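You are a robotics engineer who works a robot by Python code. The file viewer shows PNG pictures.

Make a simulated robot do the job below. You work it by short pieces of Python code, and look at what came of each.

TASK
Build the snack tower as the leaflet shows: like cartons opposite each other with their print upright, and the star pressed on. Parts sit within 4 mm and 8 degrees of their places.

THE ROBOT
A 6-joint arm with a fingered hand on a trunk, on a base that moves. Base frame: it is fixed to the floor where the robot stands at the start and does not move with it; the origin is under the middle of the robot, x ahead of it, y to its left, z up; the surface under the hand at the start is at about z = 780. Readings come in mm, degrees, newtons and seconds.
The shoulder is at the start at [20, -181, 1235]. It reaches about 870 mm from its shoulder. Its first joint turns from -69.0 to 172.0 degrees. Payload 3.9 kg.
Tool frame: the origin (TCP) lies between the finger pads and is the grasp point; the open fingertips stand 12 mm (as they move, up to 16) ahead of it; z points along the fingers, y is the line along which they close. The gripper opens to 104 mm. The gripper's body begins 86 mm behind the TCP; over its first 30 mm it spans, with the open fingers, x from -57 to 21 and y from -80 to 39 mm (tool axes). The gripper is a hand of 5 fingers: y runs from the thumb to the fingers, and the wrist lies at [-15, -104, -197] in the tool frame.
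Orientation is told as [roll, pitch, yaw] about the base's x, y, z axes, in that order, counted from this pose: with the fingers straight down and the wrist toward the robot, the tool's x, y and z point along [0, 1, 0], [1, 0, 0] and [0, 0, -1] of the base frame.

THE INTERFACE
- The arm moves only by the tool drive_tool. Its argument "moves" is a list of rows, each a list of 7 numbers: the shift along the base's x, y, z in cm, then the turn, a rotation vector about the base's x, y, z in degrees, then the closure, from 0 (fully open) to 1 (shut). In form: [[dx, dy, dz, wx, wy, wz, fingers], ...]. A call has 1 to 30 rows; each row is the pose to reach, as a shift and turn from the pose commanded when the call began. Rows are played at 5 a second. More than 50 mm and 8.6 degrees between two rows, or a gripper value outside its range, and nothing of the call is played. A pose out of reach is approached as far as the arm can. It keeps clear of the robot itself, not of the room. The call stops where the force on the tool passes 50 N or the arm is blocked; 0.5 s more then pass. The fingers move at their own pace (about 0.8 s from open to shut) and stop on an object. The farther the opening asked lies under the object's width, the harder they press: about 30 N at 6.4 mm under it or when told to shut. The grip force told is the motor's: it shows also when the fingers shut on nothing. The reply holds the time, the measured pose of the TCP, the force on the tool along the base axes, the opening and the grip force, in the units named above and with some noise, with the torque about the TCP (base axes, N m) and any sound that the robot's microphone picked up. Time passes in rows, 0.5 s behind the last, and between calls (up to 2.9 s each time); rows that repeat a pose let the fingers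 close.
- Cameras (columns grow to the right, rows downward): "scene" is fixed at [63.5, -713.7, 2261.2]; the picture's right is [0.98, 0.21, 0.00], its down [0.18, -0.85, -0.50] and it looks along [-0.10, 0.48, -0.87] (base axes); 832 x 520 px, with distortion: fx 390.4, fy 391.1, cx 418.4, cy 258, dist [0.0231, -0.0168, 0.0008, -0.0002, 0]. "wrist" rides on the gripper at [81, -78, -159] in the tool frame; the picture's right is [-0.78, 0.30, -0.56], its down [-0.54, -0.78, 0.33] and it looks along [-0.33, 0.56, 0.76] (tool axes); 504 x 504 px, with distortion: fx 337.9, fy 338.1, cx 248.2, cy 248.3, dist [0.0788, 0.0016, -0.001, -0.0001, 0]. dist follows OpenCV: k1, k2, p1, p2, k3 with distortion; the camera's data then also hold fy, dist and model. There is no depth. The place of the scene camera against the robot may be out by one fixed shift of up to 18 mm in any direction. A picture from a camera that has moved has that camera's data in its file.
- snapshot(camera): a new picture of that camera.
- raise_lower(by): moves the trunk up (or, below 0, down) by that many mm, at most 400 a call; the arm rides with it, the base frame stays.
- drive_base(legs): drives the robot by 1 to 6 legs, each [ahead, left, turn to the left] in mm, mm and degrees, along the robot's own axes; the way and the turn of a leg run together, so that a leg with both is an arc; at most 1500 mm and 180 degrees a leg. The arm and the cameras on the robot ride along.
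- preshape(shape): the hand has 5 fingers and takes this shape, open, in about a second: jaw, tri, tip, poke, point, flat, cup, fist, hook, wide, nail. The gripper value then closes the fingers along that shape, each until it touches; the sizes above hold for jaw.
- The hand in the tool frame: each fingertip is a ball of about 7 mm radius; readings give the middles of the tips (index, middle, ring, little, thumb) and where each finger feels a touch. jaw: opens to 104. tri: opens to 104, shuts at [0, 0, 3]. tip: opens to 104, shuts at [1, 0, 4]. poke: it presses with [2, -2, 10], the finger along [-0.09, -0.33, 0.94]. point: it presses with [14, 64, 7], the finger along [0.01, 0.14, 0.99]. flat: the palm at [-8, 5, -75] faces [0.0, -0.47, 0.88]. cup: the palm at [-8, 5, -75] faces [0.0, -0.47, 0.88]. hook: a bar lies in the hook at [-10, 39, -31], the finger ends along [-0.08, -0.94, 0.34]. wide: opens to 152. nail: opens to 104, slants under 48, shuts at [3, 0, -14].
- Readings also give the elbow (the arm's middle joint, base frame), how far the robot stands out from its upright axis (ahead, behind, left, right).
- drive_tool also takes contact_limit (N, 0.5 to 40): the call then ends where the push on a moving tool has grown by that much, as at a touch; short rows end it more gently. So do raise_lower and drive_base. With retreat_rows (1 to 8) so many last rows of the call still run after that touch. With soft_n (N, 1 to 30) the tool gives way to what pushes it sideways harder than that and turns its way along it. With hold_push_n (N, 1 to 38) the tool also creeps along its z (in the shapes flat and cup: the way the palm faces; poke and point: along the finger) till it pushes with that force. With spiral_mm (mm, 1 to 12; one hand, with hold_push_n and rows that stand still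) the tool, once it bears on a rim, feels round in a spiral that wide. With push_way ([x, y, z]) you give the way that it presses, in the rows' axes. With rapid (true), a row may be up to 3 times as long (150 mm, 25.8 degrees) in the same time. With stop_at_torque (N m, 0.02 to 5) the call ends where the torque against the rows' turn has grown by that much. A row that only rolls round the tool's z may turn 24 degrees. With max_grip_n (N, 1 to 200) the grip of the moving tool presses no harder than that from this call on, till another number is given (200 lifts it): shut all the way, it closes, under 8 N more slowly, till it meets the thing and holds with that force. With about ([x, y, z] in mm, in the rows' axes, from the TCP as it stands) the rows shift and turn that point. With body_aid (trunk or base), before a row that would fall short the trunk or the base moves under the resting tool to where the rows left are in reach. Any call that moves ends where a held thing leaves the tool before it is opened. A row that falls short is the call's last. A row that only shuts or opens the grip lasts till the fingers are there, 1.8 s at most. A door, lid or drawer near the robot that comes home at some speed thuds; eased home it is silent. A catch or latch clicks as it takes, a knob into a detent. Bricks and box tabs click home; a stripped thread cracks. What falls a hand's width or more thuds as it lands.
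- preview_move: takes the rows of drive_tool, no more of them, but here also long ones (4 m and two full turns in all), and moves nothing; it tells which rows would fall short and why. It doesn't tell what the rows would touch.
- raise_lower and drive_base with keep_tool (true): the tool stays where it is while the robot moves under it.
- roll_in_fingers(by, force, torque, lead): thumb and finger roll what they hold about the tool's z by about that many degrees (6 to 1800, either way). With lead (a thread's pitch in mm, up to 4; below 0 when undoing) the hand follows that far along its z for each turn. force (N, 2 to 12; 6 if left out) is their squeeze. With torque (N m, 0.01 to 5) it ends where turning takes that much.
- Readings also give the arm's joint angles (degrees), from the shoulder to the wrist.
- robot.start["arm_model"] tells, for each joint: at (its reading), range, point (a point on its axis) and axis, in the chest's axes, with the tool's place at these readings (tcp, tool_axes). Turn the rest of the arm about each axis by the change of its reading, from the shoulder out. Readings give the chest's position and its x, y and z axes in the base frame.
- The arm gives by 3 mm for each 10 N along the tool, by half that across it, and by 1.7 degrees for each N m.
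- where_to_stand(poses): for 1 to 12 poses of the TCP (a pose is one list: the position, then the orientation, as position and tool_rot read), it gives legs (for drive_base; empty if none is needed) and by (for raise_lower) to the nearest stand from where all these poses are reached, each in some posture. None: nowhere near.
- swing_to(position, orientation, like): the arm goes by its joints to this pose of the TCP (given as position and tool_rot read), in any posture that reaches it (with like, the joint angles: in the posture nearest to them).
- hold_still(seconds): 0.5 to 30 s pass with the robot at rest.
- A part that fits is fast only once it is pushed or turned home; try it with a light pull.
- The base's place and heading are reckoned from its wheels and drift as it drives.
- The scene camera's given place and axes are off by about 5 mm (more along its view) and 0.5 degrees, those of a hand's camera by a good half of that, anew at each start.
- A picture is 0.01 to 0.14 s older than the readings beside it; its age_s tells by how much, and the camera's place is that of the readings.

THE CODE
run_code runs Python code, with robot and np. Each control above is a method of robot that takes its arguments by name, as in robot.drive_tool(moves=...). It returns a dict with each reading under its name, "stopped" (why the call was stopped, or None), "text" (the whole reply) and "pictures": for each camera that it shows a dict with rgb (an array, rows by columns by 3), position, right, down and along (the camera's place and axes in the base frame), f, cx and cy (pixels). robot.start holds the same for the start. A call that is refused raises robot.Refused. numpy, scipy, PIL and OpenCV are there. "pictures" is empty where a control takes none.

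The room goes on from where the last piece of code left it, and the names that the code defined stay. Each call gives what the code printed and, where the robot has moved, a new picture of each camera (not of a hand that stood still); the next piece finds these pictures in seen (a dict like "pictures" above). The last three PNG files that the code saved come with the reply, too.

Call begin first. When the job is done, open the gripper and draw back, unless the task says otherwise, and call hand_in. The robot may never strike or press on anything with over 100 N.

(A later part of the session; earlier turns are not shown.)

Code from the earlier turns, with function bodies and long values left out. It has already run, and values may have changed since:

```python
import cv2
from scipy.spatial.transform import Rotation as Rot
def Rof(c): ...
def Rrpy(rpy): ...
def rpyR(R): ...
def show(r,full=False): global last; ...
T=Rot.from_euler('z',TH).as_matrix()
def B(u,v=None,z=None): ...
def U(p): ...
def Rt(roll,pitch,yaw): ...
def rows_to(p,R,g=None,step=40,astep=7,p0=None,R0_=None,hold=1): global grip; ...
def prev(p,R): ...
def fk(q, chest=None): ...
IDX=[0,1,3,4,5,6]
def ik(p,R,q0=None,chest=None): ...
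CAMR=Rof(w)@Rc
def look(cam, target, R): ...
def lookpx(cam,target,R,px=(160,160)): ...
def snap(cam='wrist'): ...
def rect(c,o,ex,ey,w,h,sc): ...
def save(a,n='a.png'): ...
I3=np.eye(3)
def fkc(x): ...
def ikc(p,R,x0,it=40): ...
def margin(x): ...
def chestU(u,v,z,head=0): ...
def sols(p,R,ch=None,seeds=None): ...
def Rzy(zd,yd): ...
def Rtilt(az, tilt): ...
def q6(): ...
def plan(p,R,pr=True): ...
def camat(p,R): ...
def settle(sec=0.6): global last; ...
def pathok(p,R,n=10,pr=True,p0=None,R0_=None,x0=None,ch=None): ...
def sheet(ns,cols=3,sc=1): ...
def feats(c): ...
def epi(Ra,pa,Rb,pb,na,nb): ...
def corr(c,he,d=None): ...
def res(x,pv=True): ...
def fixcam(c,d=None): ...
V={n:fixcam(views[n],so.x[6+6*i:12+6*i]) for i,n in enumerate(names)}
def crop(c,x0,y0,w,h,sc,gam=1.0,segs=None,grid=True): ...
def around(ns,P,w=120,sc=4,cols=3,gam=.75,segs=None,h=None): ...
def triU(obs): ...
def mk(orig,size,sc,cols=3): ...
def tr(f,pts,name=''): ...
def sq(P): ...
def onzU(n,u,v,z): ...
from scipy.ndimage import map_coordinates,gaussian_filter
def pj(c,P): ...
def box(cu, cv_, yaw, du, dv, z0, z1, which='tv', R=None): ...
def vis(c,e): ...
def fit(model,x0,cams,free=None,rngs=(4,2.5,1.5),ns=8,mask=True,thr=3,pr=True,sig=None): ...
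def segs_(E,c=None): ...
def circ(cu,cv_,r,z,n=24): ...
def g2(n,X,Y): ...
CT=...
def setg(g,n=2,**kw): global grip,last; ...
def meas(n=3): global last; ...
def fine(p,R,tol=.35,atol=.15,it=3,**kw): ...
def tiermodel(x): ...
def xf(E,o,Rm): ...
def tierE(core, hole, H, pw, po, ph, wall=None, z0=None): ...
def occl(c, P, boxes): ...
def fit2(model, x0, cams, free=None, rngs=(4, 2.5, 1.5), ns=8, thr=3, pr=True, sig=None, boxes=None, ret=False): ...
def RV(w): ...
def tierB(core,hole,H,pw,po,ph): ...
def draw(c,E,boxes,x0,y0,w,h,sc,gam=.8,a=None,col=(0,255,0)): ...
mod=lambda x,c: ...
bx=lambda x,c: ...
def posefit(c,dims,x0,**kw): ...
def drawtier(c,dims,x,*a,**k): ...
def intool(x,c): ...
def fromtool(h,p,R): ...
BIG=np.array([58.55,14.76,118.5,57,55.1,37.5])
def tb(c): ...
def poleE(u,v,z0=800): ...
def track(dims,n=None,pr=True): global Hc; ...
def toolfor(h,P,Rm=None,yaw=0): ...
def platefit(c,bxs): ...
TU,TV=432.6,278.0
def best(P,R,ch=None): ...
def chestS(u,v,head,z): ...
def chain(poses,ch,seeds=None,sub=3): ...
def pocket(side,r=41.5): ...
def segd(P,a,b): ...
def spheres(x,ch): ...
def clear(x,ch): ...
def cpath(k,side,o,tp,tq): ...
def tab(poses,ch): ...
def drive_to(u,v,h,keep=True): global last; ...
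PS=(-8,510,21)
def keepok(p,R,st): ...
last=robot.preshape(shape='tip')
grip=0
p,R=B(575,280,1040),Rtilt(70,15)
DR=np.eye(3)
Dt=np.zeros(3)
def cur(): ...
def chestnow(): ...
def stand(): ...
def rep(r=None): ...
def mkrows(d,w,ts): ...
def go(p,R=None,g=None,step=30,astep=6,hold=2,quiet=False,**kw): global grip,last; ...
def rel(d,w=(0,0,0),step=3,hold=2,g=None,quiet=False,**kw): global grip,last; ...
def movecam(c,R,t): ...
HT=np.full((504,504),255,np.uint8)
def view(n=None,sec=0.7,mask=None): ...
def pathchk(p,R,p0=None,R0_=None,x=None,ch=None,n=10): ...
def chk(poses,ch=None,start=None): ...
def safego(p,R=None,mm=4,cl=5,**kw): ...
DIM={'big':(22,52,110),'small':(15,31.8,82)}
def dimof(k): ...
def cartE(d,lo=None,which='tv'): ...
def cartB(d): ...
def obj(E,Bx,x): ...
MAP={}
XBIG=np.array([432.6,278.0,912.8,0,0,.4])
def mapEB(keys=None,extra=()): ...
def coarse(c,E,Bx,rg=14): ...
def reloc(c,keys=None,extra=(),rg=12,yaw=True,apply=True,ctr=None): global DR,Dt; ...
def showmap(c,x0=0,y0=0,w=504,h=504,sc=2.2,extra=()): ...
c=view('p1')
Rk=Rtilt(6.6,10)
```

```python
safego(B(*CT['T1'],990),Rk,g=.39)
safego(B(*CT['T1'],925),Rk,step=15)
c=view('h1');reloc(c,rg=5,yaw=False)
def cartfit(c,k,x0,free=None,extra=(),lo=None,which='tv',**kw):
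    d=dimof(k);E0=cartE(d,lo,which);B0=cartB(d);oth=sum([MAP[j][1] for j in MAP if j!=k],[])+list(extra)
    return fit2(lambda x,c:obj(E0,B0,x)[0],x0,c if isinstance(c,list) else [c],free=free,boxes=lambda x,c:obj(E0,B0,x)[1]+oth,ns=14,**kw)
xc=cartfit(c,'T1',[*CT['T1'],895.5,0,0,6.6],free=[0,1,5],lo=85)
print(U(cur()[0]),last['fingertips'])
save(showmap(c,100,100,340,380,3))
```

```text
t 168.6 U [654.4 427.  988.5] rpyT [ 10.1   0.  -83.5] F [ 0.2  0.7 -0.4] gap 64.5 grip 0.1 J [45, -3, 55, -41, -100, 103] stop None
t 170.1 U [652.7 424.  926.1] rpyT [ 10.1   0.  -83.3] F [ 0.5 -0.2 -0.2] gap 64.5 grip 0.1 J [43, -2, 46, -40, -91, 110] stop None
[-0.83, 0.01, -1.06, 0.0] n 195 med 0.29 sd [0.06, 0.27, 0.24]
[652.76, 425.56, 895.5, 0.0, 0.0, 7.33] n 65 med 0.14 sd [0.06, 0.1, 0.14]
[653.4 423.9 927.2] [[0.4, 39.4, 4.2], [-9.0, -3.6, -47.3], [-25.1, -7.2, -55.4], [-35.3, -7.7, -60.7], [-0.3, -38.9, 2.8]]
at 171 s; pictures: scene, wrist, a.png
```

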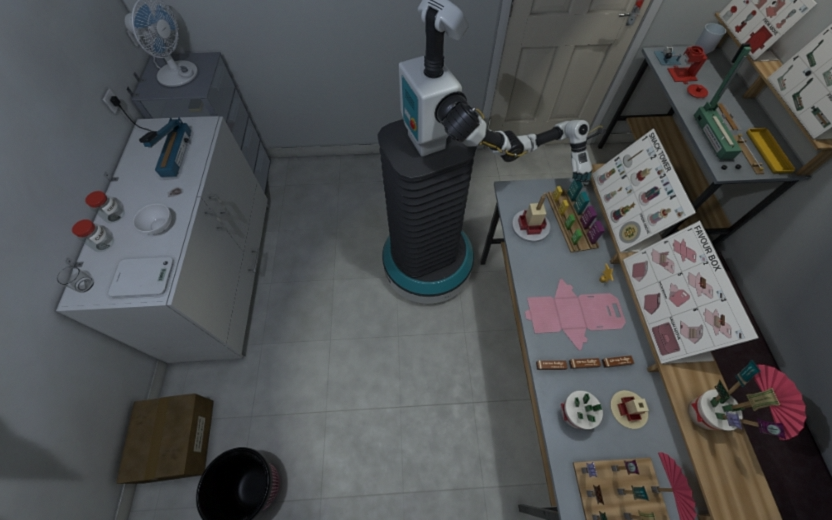

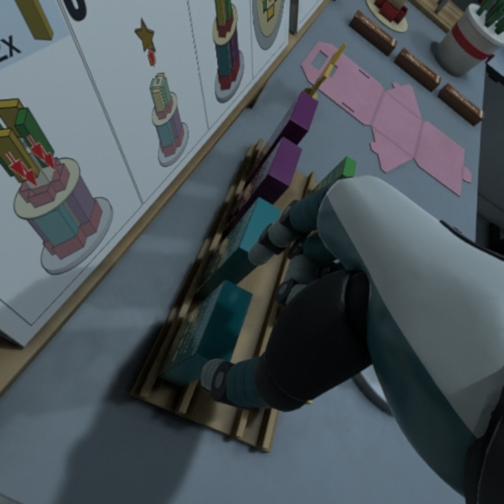

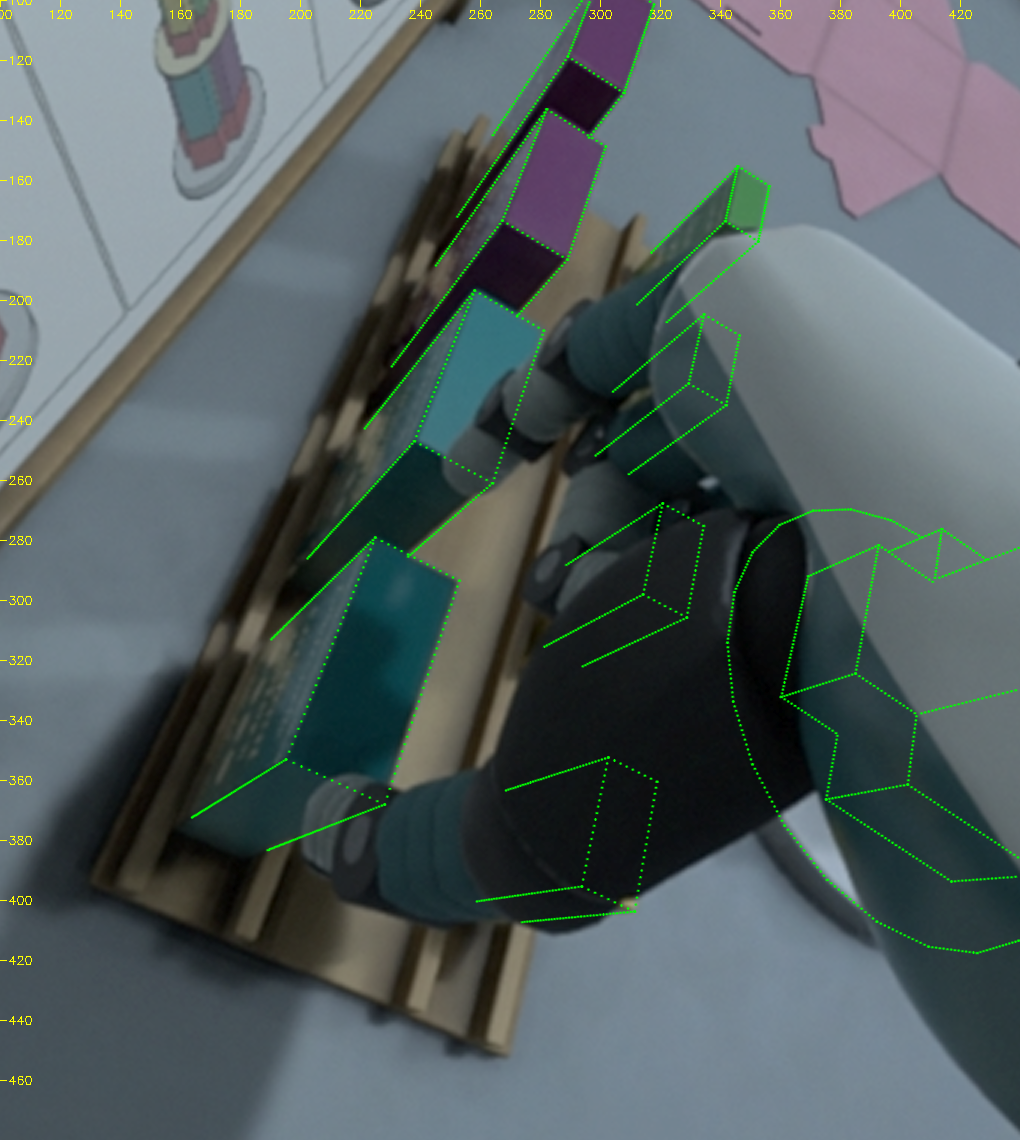

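```python
Rk=Rtilt(7,10)
pg=B(xc[0]-.6,xc[1],888)
r=safego(pg,Rk,step=5,contact_limit=2)
assert not r['stopped']
c0=view('k0');x0=cartfit(c0,'T1',xc,free=[0,1,5],lo=85)
print(U(cur()[0]))
r=setg(1.0,8,max_grip_n=6);rep();print(last['fingertips'])
c1=view('k1');x1=cartfit(c1,'T1',x0,lo=85,sig=[3,3,1,2,2,3])
def drawc(c,k,x,*a,lo=None,which='tvb',**kw):
    d=dimof(k);E,Bx=obj(cartE(d,lo,which),cartB(d),x);return draw(c,E,Bx,*a,**kw)
save(np.hstack([drawc(c0,'T1',x0,140,200,200,240,3.6),drawc(c1,'T1',x1,140,200,200,240,3.6)]))
```

```text
t 173.2 U [651.7 425.7 887.4] rpyT [ 10.    0.1 -83. ] F [ 0.2 -0.1  0. ] gap 64.5 grip 0.1 J [43, -2, 39, -40, -86, 114] stop None
[652.43, 425.58, 895.5, 0.0, 0.0, 6.51] n 56 med 0.34 sd [0.08, 0.09, 0.16]
[651.7 425.7 887.3]
t 176.5 U [651.7 425.7 887.2] rpyT [  9.9   0.1 -83. ] F [-0.1 -0.1  0.1] gap 47.0 grip 5.7 J [43, -2, 39, -40, -86, 114] stop None
    touch: [[0.5, 25.6, 4.3], -, -, -, [-0.6, -26.2, 3.5]]
[[-0.1, 29.9, 4.0], [-9.4, -2.5, -58.1], [-24.7, -4.9, -65.4], [-37.1, -5.2, -70.6], [-0.8, -32.3, 3.1]]
[652.19, 427.04, 895.43, 2.72, -1.78, 6.67] n 58 med 0.27 sd [0.19, 0.5, 0.88, 1.25, 0.67, 0.49]
at 177 s; pictures: scene, wrist, a.png
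```

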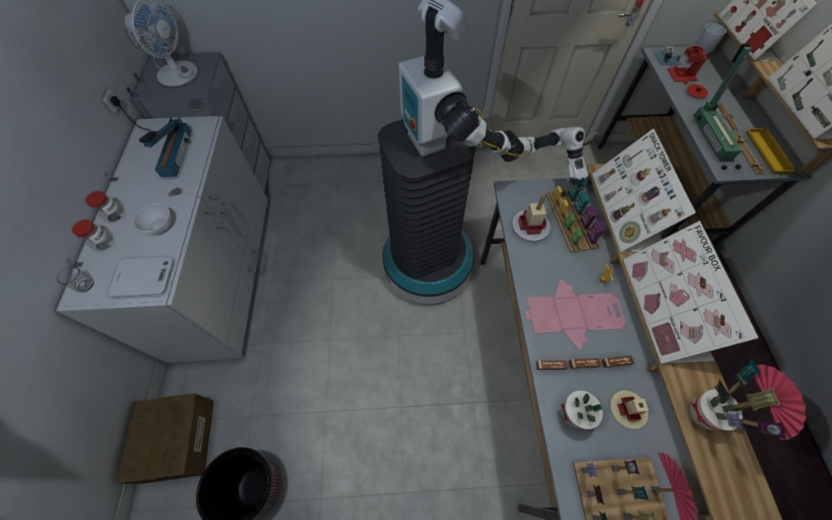

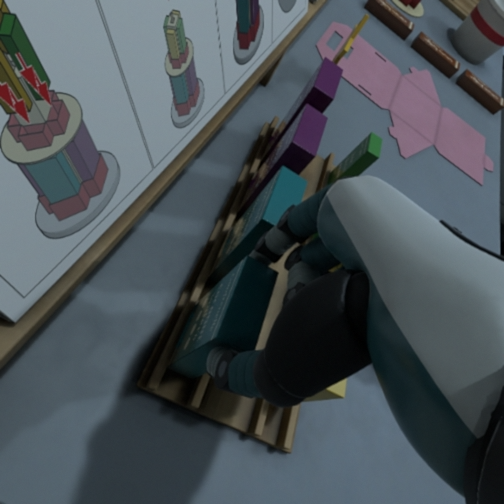

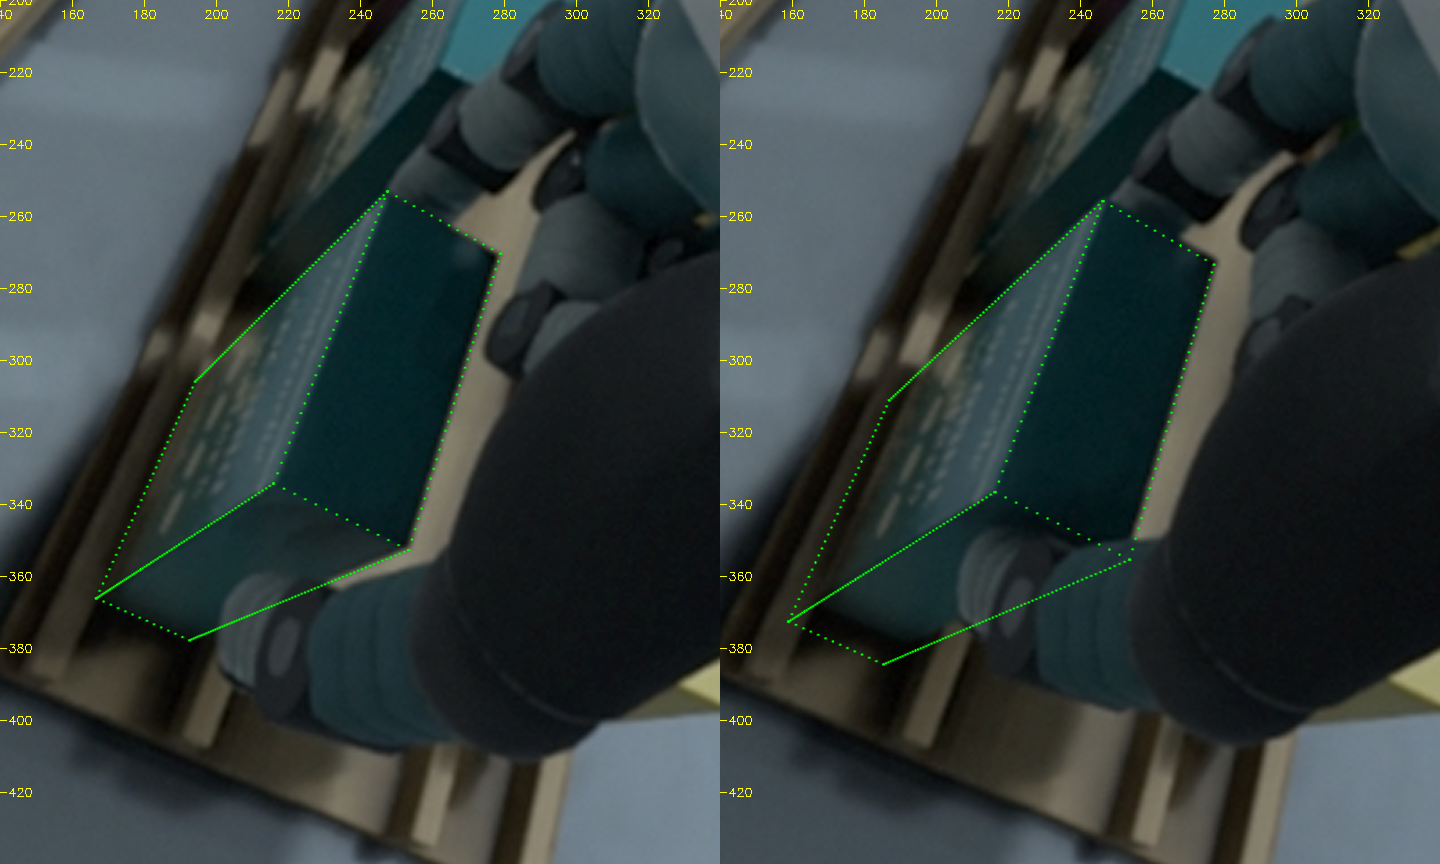

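```python
HG2=np.full((504,504),255,np.uint8)   # tip shape shut on a big carton
cv2.fillPoly(HG2,[np.array([[247,252],[258,232],[285,192],[340,168],[385,170],[504,232],[504,504],[440,504],[365,375],[300,415],[265,405],[215,392],[202,372],[210,345],[258,346],[272,305],[283,280],[280,268],[268,263]])],0)
Hc=intool(np.r_[x0[0]-.15,x0[1]+1.3,x0[2:]],c1);K='T1';del MAP['T1']
rel([0,0,30],step=4,contact_limit=3)
safego(B(650,425,1015),Rk,step=20)
safego(B(560,300,1015),Rtilt(95,10))
safego(B(530,230,1000),Rtilt(180.4,10))
c=view('k2',mask=HG2);x=cartfit(c,K,fromtool(Hc,*c['tcp']),which='tvb',sig=[3,3,1,3,3,3]);print(fromtool(Hc,*c['tcp']))
save(drawc(c,K,x,140,200,200,240,4))
```

```text
t 179.4 U [651.1 427.  918.1] rpyT [  9.9   0.1 -83. ] F [ 0.1 -0.2 -0.3] gap 47.0 grip 5.8 J [43, -3, 46, -40, -90, 110] stop None
    touch: [[-0.2, 26.0, 4.3], -, -, -, [0.5, -25.9, 3.7]]
t 180.9 U [ 649.8  424.  1014.6] rpyT [  9.9   0.1 -83. ] F [-0.2 -0.2 -0.2] gap 46.7 grip 6.0 J [45, -3, 60, -41, -103, 99] stop None
    touch: [[-0.1, 25.7, 4.3], -, -, -, [0.5, -25.6, 2.9]]
t 185.4 U [ 560.6  299.2 1014.3] rpyT [10.  -0.1  4.9] F [-0.2 -0.1 -0.3] gap 46.9 grip 6.0 J [-2, 53, 116, 39, -68, 42] stop None
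    touch: [[0.3, 26.4, 4.2], -, -, -, [-0.3, -26.6, 2.9]]
t 189.4 U [531.  231.3 999.1] rpyT [10.4 -0.1 90.6] F [-0.2 -0.2 -0.6] gap 46.8 grip 6.3 J [24, 53, 78, 89, -104, -65] stop None
    touch: [[0.6, 26.0, 4.4], -, -, -, [-0.8, -25.7, 3.1]]
[531.55, 232.74, 1006.12, -1.46, 0.15, -179.35] n 103 med 0.15 sd [0.16, 0.25, 0.46, 0.12, 0.16, 0.15]
[ 530.2  230.2 1007.4   -0.8    0.3 -179.9]
at 190 s; pictures: scene, wrist, a.png
```

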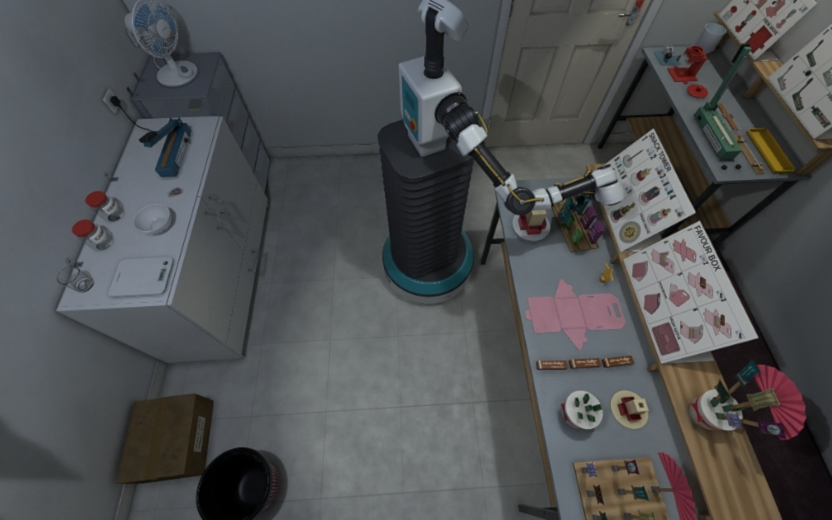

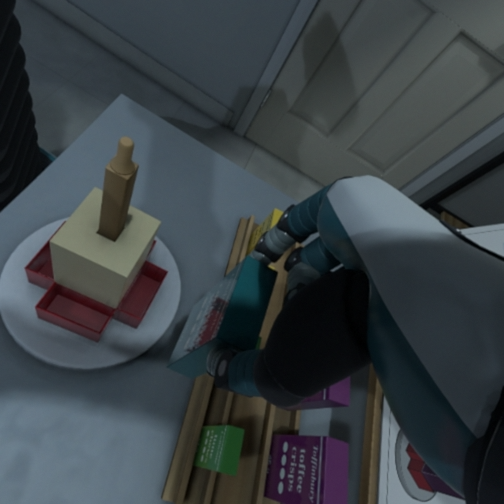

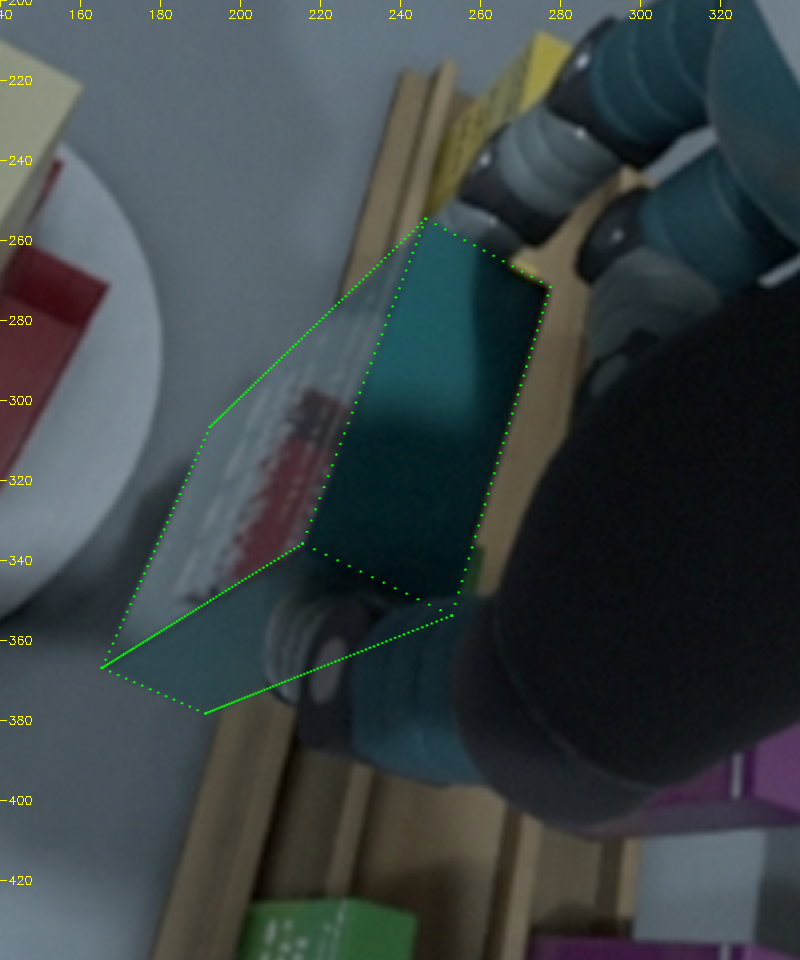

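```python
reloc(c,['big','plate','pole'],extra=obj(cartE(dimof(K)),cartB(dimof(K)),x)[1],rg=4,yaw=False)
Hc=intool(cartfit(c,K,fromtool(intool(x,dict(tcp=c['tcp'])),*c['tcp']),which='tvb',sig=[3,3,1,3,3,3]),c)
# rectified views of the rim plane
def top(c,u0,v0,z,w,sc):
    a=rect(c,B(u0+w/2,v0+w/2,z),B(0,-1,0),B(-1,0,0),w,w,sc);a=(255*(a/255.)**.7).astype(np.uint8)
    for t in range(-int(w/2/10)*10,int(w/2),10):
        q=int((w/2+t)*sc);cv2.line(a,(q,0),(q,8),(255,255,0),1);cv2.putText(a,str(-t),(q-10,20),0,.35,(255,255,0),1);cv2.line(a,(0,q),(8,q),(255,255,0),1);cv2.putText(a,str(-t),(10,q+3),0,.35,(255,255,0),1)
    return a
save(np.hstack([top(c,TU,TV,831.8,130,6),top(V['t3'],*V['t3']['x'][:2],V['t3']['x'][2]-81,130,6)]))
```

```text
[-0.13, -0.46, 2.88, 0.0] n 343 med 0.36 sd [0.06, 0.09, 0.21]
[531.71, 233.29, 1003.12, -1.48, 0.1, -179.34] n 102 med 0.14 sd [0.17, 0.26, 0.47, 0.12, 0.16, 0.15]
at 190 s; pictures: a.png
```

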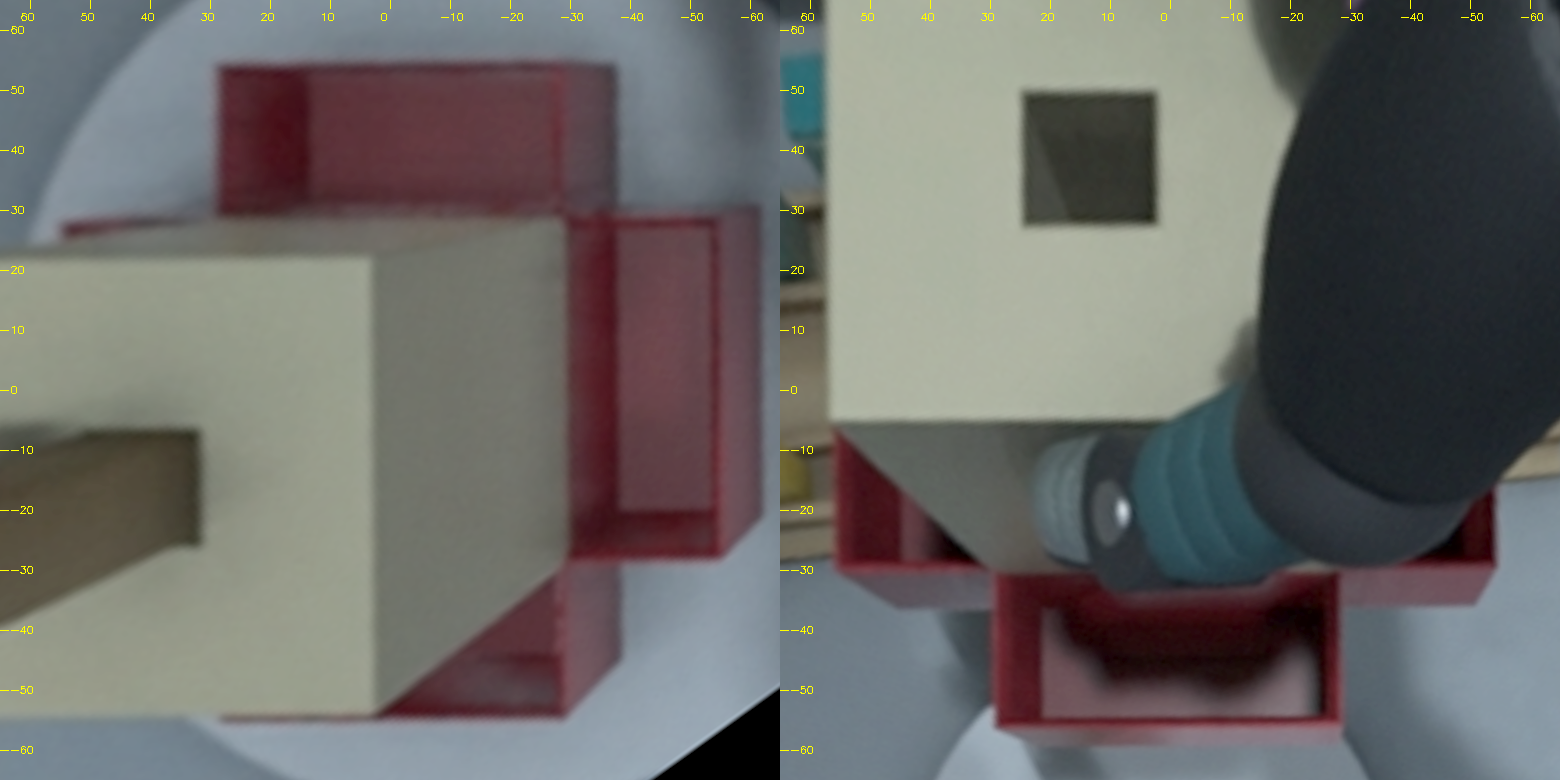

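```python
def held(c,h,k,pr=True,sig=(2,2,1,2,2,2),rngs=(4,2.5,1.5),lo=None,which='tvb'):
    # refit the held carton; h=(pos,R) in tool frame
    p,R=c['tcp'];o=U(p+R@h[0]);Rm=T.T@R@h[1];d=dimof(k);E0=cartE(d,lo,which);B0=cartB(d);oth=sum([MAP[j][1] for j in MAP],[])
    f=lambda x:(o+x[:3],RV(x[3:])@Rm)
    x=fit2(lambda x,c:xf(E0,*f(x)),np.zeros(6),[c],boxes=lambda x,c:[(*f(x),*b) for b in B0]+oth,ns=14,sig=list(sig),pr=pr,rngs=rngs)
    o,Rm=f(x);return R.T@(B(o)-p),R.T@T@Rm
def state(h,k,pose=None):
    p,R=pose or cur();o=U(p+R@h[0]);Rm=T.T@R@h[1];return o,Rm,o+Rm@[0,0,-dimof(k)[2]]
def heldbox(h,k,pose,pad=2):
    o,Rm,_=state(h,k,pose);lo,hi=cartB(dimof(k))[0];return [(o,Rm,np.array(lo)-pad,np.array(hi)+pad)]
TOWER=['big','plate','pole']
def lookheld(n=None,rg=0,keys=None,pr=True,yaw=False,**kw):
    global Hc
    c=view(n,mask=MASK)
    reloc(c,keys or TOWER,extra=heldbox(Hc,K,c['tcp']),rg=rg,yaw=yaw,ctr=[TU,TV,850])
    Hc=held(c,Hc,K,pr=pr,**kw);return c
def err(P,yaw):
    o,Rm,bot=state(Hc,K);w=Rot.from_matrix(Rm@RV([0,0,yaw]).T).as_rotvec(degrees=True);e=bot-np.array(P)
    print('foot',bot,'err',np.round(e,2).tolist(),'rot err',np.round(w,2).tolist(),'in tool',Hc[0]);return e,w
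def footpose(P,yaw,Rm=None):
    Rm=RV([0,0,yaw]) if Rm is None else Rm;return toolfor(Hc,np.array(P)+Rm@[0,0,dimof(K)[2]],Rm)
def showheld(c,x0=110,y0=200,w=220,h=240,sc=4):
    o,Rm,_=state(Hc,K,c['tcp']);d=dimof(K);a=showmap(c,x0,y0,w,h,sc,extra=heldbox(Hc,K,c['tcp'],0))
    a=draw(c,xf(cartE(d,None,'tvb'),o,Rm),heldbox(Hc,K,c['tcp'],0)+mapEB()[1],x0,y0,w,h,sc,a=a,col=(255,255,0))
    return np.hstack([a,crop(c,x0,y0,w,h,sc,.65)])
MASK=HG2;YAW=180.4;PK=pocket('far')
safego(*footpose([PK[0]+25,PK[1],870],YAW),step=12)
c=lookheld(rg=3);err([*PK,870],YAW)
safego(*footpose([PK[0]+5,PK[1],842],YAW),step=5,contact_limit=2)
c=lookheld();err([*PK,842],YAW)
save(showheld(c,120,220,190,200,4))
```

```text
t 191.7 U [496.5 275.7 973.5] rpyT [ 9.3  0.1 90.7] F [-0.   0.4 -0.9] gap 46.9 grip 6.2 J [12, 54, 92, 92, -94, -58] stop None
    touch: [[0.7, 26.3, 2.9], -, -, -, [1.0, -25.5, 3.6]]
[0.67, 1.11, -0.63, 0.0] n 285 med 0.29 sd [0.04, 0.05, 0.18]
[0.51, 0.36, -0.78, 0.05, 0.15, -0.68] n 99 med 0.18 sd [0.12, 0.18, 0.31, 0.08, 0.08, 0.14]
foot [496.9 276.7 870.3] err [22.79, -1.28, 0.29] rot err [0.02, -0.01, -0.33] in tool [-0.1  1.9 -6.3]
t 194.4 U [479.3 274.2 947. ] rpyT [ 9.3  0.  90.7] F [ 0.3 -0.  -0.3] gap 46.9 grip 6.3 J [7, 54, 94, 92, -90, -60] stop None
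    touch: [[0.8, 26.0, 4.8], -, -, -, [1.1, -26.0, 2.4]]
[-0.02, -0.81, 1.45, 0.0] n 281 med 0.36 sd [0.04, 0.05, 0.16]
[-0.83, 0.86, 1.4, -0.1, 0.09, 0.48] n 95 med 0.23 sd [0.14, 0.24, 0.38, 0.1, 0.14, 0.21]
foot [479.4 277.7 843.1] err [5.33, -0.29, 1.14] rot err [-0.07, 0.08, 0.15] in tool [ 1.   2.8 -7.5]
at 195 s; pictures: scene, wrist, a.png
```

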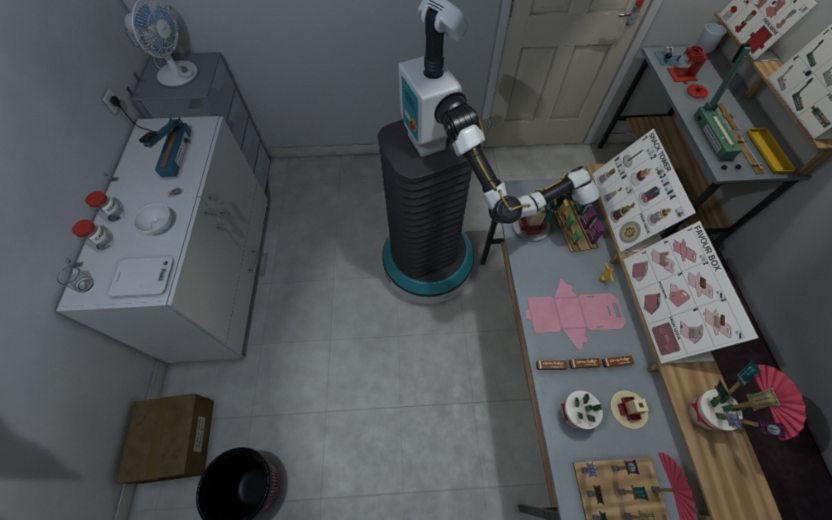

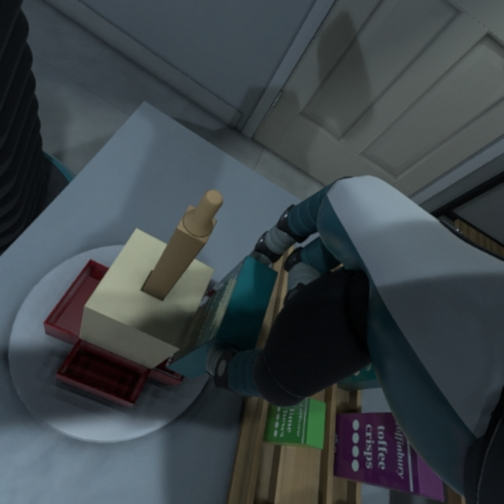

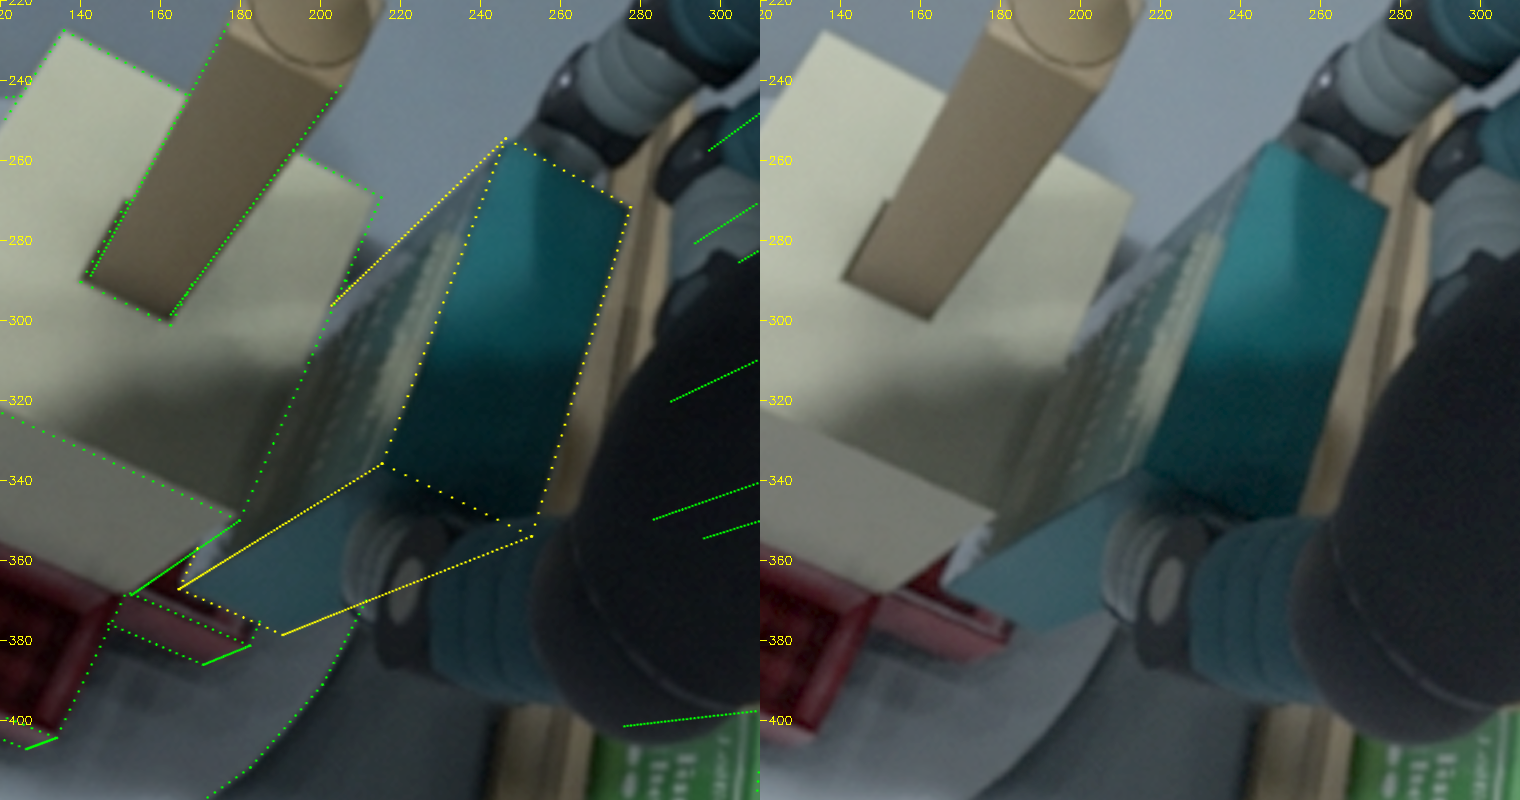

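```python
for n in ('pre1','pre2','g1','g2','t1','t2','t3','s1','p1','h1','k0','k1','k2'):
    cc=V[n];p,R=cc['tcp'];print(n,np.round(R.T@(cc['position']-p),2).tolist(),np.round(Rot.from_matrix(Rof(cc)@R@CAMR.T).as_rotvec(degrees=True),2).tolist())
r=robot.snapshot(camera='wrist');print(r.keys());print(r['text'])
```

```text
pre1 [81.09, -81.79, -159.32] [-0.2, -0.16, -0.22]
pre2 [80.52, -80.93, -158.44] [-0.19, -0.13, 0.04]
g1 [80.44, -80.96, -158.49] [-0.19, -0.12, 0.04]
g2 [81.06, -81.82, -157.68] [-0.24, 0.06, 0.09]
t1 [79.48, -80.46, -156.48] [-0.18, 0.04, -0.04]
t2 [79.27, -80.83, -158.39] [-0.09, 0.03, -0.02]
t3 [80.19, -81.84, -158.85] [-0.03, 0.08, -0.04]
s1 [81.28, -81.91, -157.39] [-0.15, -0.32, 0.01]
p1 [79.46, -80.45, -158.42] [-0.22, -0.0, -0.06]
h1 [79.8, -80.99, -156.57] [0.04, 0.01, -0.17]
k0 [80.21, -82.13, -158.88] [-0.09, 0.01, 0.06]
k1 [80.3, -82.09, -158.87] [-0.09, -0.0, 0.06]
k2 [79.3, -80.93, -159.47] [-0.15, -0.03, 0.1]
dict_keys(['stopped', 'text', 'taken', 'pictures'])
taken
at 195 s; pictures: none, as the robot has not moved
```

```python
ns_=('pre1','pre2','g2','t1','t2','t3','s1','p1','h1','k0','k2')
MP=np.mean([V[n]['tcp'][1].T@(V[n]['position']-V[n]['tcp'][0]) for n in ns_],0)
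MR=Rot.from_matrix([Rof(V[n])@V[n]['tcp'][1] for n in ns_]).mean().as_matrix();print(MP)
EST=None   # (reading it belongs to, p, R)
def reading(): return DR@np.array(last['position'],float)+Dt,DR@Rrpy(last['tool_rot'])
def cur():
    if EST is not None: return EST
    return reading()
def after(r,p,R):
    global EST
    a,b=reading()
    EST=None if (r['stopped'] or np.linalg.norm(a-p)>3.5 or np.degrees(Rot.from_matrix(b@R.T).magnitude())>1) else (np.array(p,float),R)
def go(p,R=None,g=None,step=30,astep=6,hold=2,quiet=False,**kw):
    global grip,last
    p0,R0_=cur()
    if R is None: R=R0_
    if g is not None: grip=g
    d=np.array(p)-p0;w=Rot.from_matrix(R@R0_.T).as_rotvec(degrees=True)
    n=min(30-hold,max(1,int(np.ceil(max(np.linalg.norm(d)/step,np.linalg.norm(w)/astep)))))
    last=robot.drive_tool(moves=mkrows(d,w,[i/n for i in range(1,n+1)]+[1]*hold),**kw);after(last,p,R)
    if not quiet or last['stopped']: rep()
    return last
def rel(d,w=(0,0,0),step=3,**kw):
    p,R=cur();return go(p+B(d),RV(B(w))@R,step=step,**kw)
def view(n=None,sec=0.6,mask=None):
    global EST
    settle(sec);c=fixcam(dict(snap()));movecam(c,DR,Dt)
    u_,_,v_=np.linalg.svd(Rof(c).T@MR);R=u_@v_;c['tcp']=(c['position']-R@MP,R);c['mask']=HT if mask is None else mask
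    if n: V[n]=c
    return c
def lookheld(n=None,rg=0,keys=None,pr=True,yaw=False,**kw):
    global Hc,EST
    c=view(n,mask=MASK)
    reloc(c,keys or TOWER,extra=heldbox(Hc,K,c['tcp']),rg=rg,yaw=yaw,ctr=[TU,TV,850])
    Hc=held(c,Hc,K,pr=pr,**kw);EST=c['tcp'];return c
_drive_to=drive_to
def drive_to(*a,**k):
    global EST
    _drive_to(*a,**k);EST=None
c=lookheld();err([*PK,842],YAW)
go(*footpose([PK[0],PK[1],836],YAW),step=2,contact_limit=2)
c=lookheld();err([*PK,836],YAW)
save(showheld(c,120,220,190,200,4))
```

```text
[  80.2  -81.3 -158.2]
[-0.04, 0.04, -0.07, 0.0] n 280 med 0.37 sd [0.04, 0.05, 0.16]
[-0.93, -1.85, -1.26, -0.09, -0.02, 0.08] n 97 med 0.23 sd [0.14, 0.25, 0.38, 0.1, 0.13, 0.2]
foot [479.4 277.7 843.2] err [5.34, -0.35, 1.17] rot err [-0.13, 0.11, 0.21] in tool [ 1.7  0.9 -6.1]
t 197.3 U [473.8 276.3 938.7] rpyT [ 9.3  0.  90.7] F [-0.   0.1 -0.4] gap 46.9 grip 6.3 J [6, 54, 94, 92, -89, -60] stop None
    touch: [[0.5, 25.9, 3.9], -, -, -, [1.2, -25.5, 2.8]]
[-0.85, 0.74, -1.0, 0.0] n 282 med 0.39 sd [0.04, 0.05, 0.16]
[-0.04, -0.22, 0.14, 0.12, -0.06, -0.2] n 79 med 0.17 sd [0.13, 0.2, 0.36, 0.08, 0.23, 0.25]
foot [474.4 278.2 836. ] err [0.31, 0.21, 0.03] rot err [0.04, 0.09, -0.05] in tool [ 1.8  0.7 -6.3]
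at 198 s; pictures: scene, wrist, a.png
```

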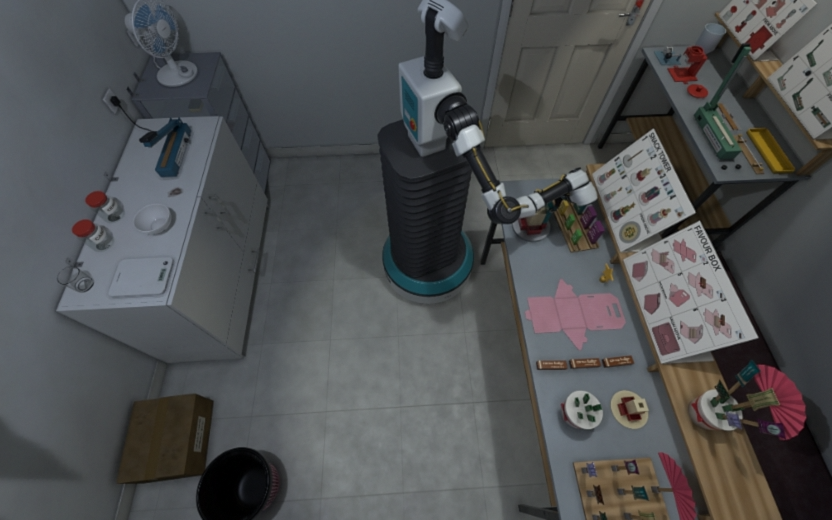

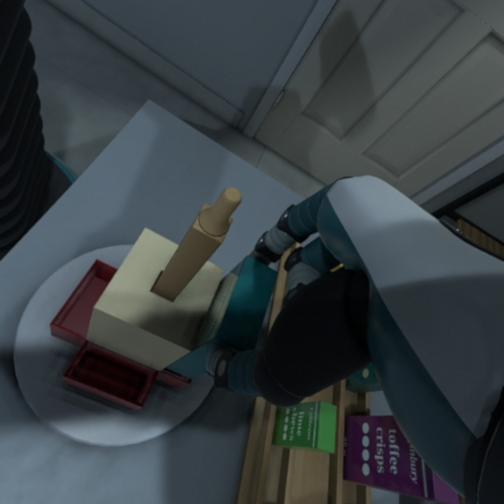

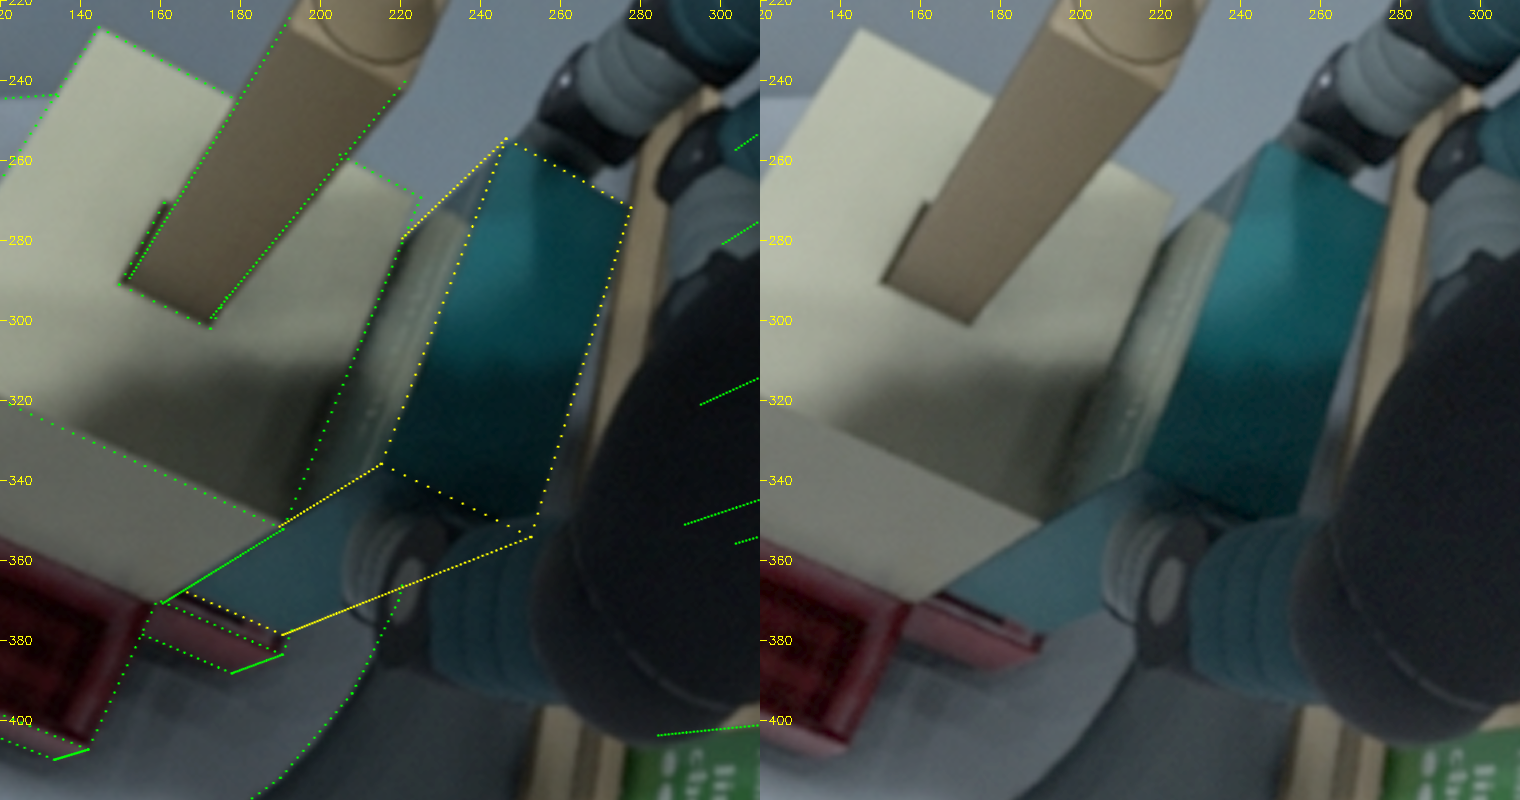

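```python
r=rel([-.3,-.2,-12],step=1,contact_limit=1.5)
c=lookheld();err([*PK,824],YAW)
if not r['stopped']:
    r=rel([0,0,-22],step=2,contact_limit=2)
    if not r['stopped']: r=rel([0,0,-9],step=1,contact_limit=1.5)
    c=lookheld(lo=70,which='tv');err([*PK,797],YAW)
save(showheld(c,120,220,190,200,4))
```

```text
t 201.1 U [474.3 274.3 927.5] rpyT [ 9.3  0.  90.7] F [ 0.2 -0.1 -0.3] gap 46.9 grip 6.0 J [6, 53, 93, 90, -89, -62] stop None
    touch: [[1.3, 26.0, 3.4], -, -, -, [1.5, -26.0, 3.2]]
[-1.05, -1.41, 0.42, 0.0] n 277 med 0.39 sd [0.04, 0.05, 0.15]
[0.44, 0.64, -1.08, 0.51, -0.12, 0.03] n 64 med 0.17 sd [0.18, 0.29, 0.57, 0.43, 0.5, 0.26]
foot [475.1 279.7 822.9] err [0.97, 1.68, -1.07] rot err [0.52, 0.02, 0.06] in tool [ 1.2  1.3 -5.3]
t 204.8 U [475.6 277.3 905.5] rpyT [ 9.  -0.2 90.8] F [-0.2  0.2 -0.5] gap 46.9 grip 5.4 J [6, 50, 90, 87, -89, -64] stop None
    touch: [[0.9, 25.8, 4.2], -, -, -, [0.7, -25.9, 2.9]]
t 207.2 U [475.6 276.9 896.8] rpyT [ 9.  -0.2 90.8] F [ 0.2 -0.3 -0.7] gap 47.7 grip 5.6 J [6, 49, 89, 86, -89, -66] stop None
    touch: [[-0.1, 24.7, 4.1], -, -, -, [2.2, -26.8, 3.1]]
[1.12, -0.19, -0.75, 0.0] n 273 med 0.34 sd [0.03, 0.04, 0.11]
[0.88, -0.23, -0.94, 3.61, 5.78, -0.32] n 43 med 0.13 sd [0.39, 0.57, 1.16, 0.8, 1.05, 0.44]
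foot [464.9 286.5 792.4] err [-9.16, 8.47, -4.61] rot err [4.23, 5.33, -0.37] in tool [ 0.1  1.1 -4.5]
at 208 s; pictures: scene, wrist, a.png
```

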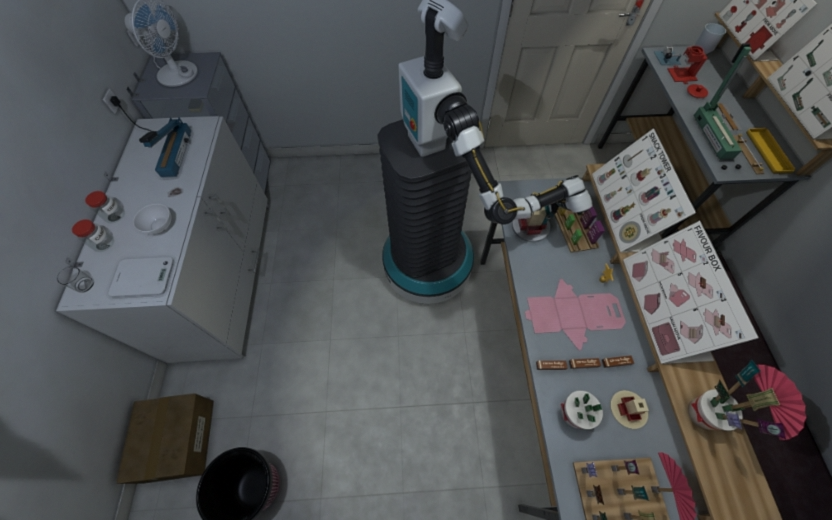

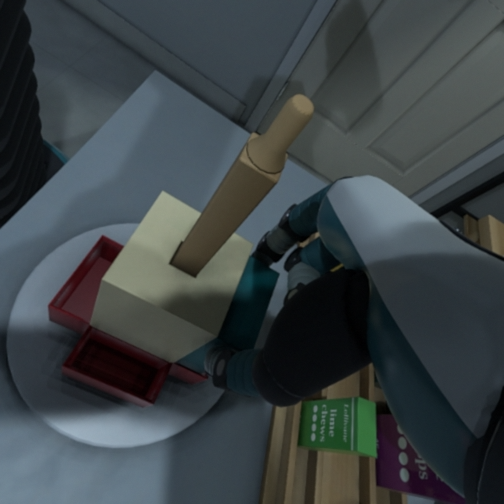

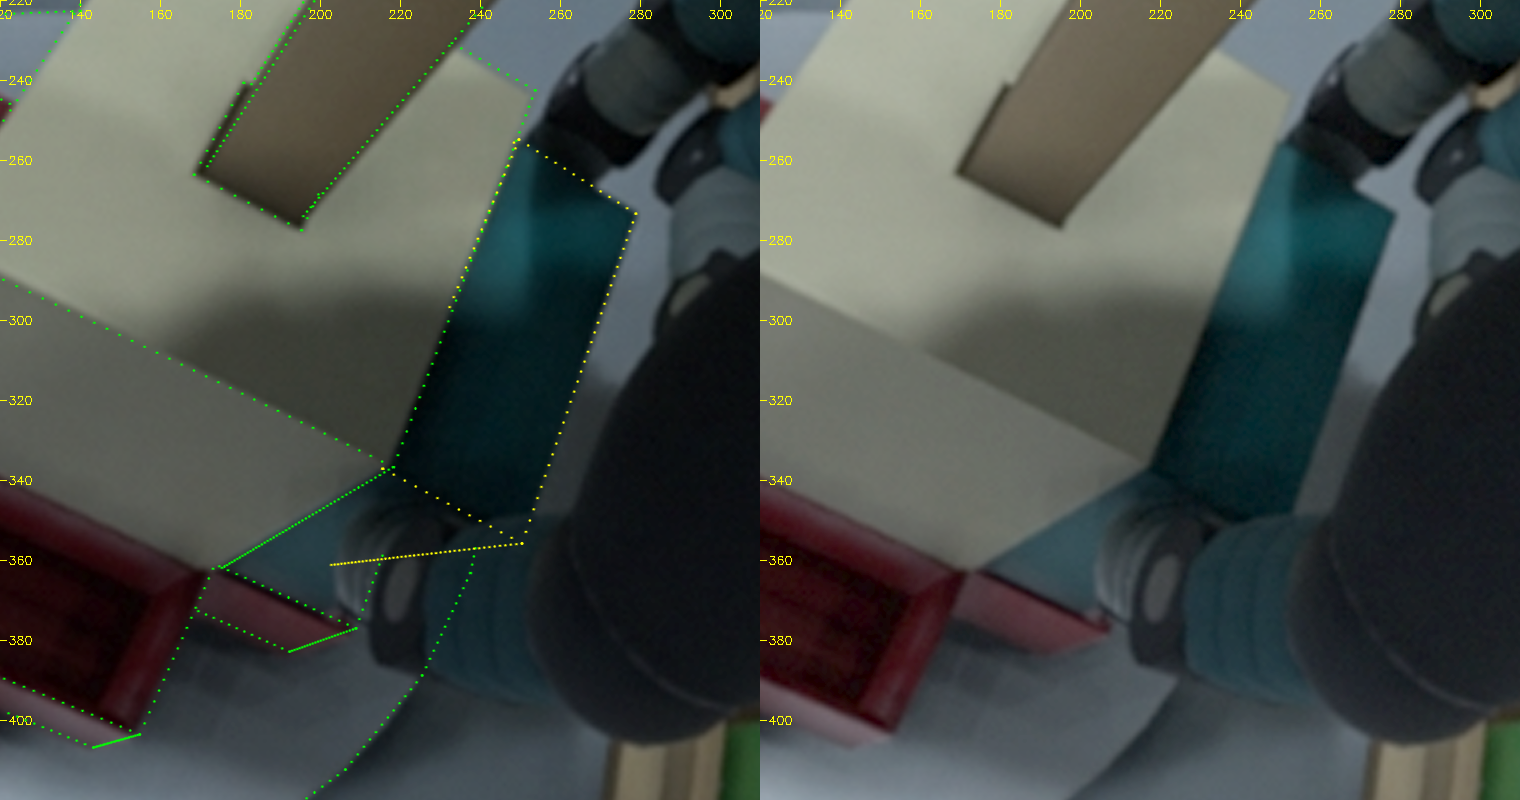

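```python
meas(3);print(np.round(last['Fm'],2).tolist())
r=rel([0,0,-7],step=.7,contact_limit=1.5)
meas(3);print(np.round(last['Fm'],2).tolist())
c=view(mask=MASK);reloc(c,TOWER,extra=heldbox(Hc,K,c['tcp']),rg=0,yaw=False);EST=c['tcp'];print(U(c['tcp'][0]))
x=cartfit(c,'T1',[*PK,902,0,0,.4],free=[0,1,2],lo=68,sig=[1,1,4,1,1,1])
save(np.hstack([drawc(c,'T1',x,120,220,190,200,4,lo=68),crop(c,120,220,190,200,4,.65)]))
```

```text
[-0.1, -0.13, -0.33]
t 210.5 U [475.7 277.1 896.8] rpyT [ 9.  -0.2 90.8] F [ 0.2  0.3 -0.7] gap 47.8 grip 5.8 J [6, 48, 89, 86, -89, -66] stop stopped in row 3: the force on the tool changed by as much as was asked; the commanded pose now lies on the row's line, as far along as the tool got
    touch: [[-0.7, 26.5, 3.2], -, -, -, [0.4, -25.4, 2.4]]
[-0.29, -0.1, -0.52]
[-0.25, 0.57, -0.11, 0.0] n 267 med 0.34 sd [0.03, 0.04, 0.12]
[475.  277.3 896.6]
[473.66, 276.15, 906.5, 0.0, 0.0, 0.4] n 50 med 0.42 sd [0.24, 0.3, 0.57]
at 213 s; pictures: scene, wrist, a.png
```

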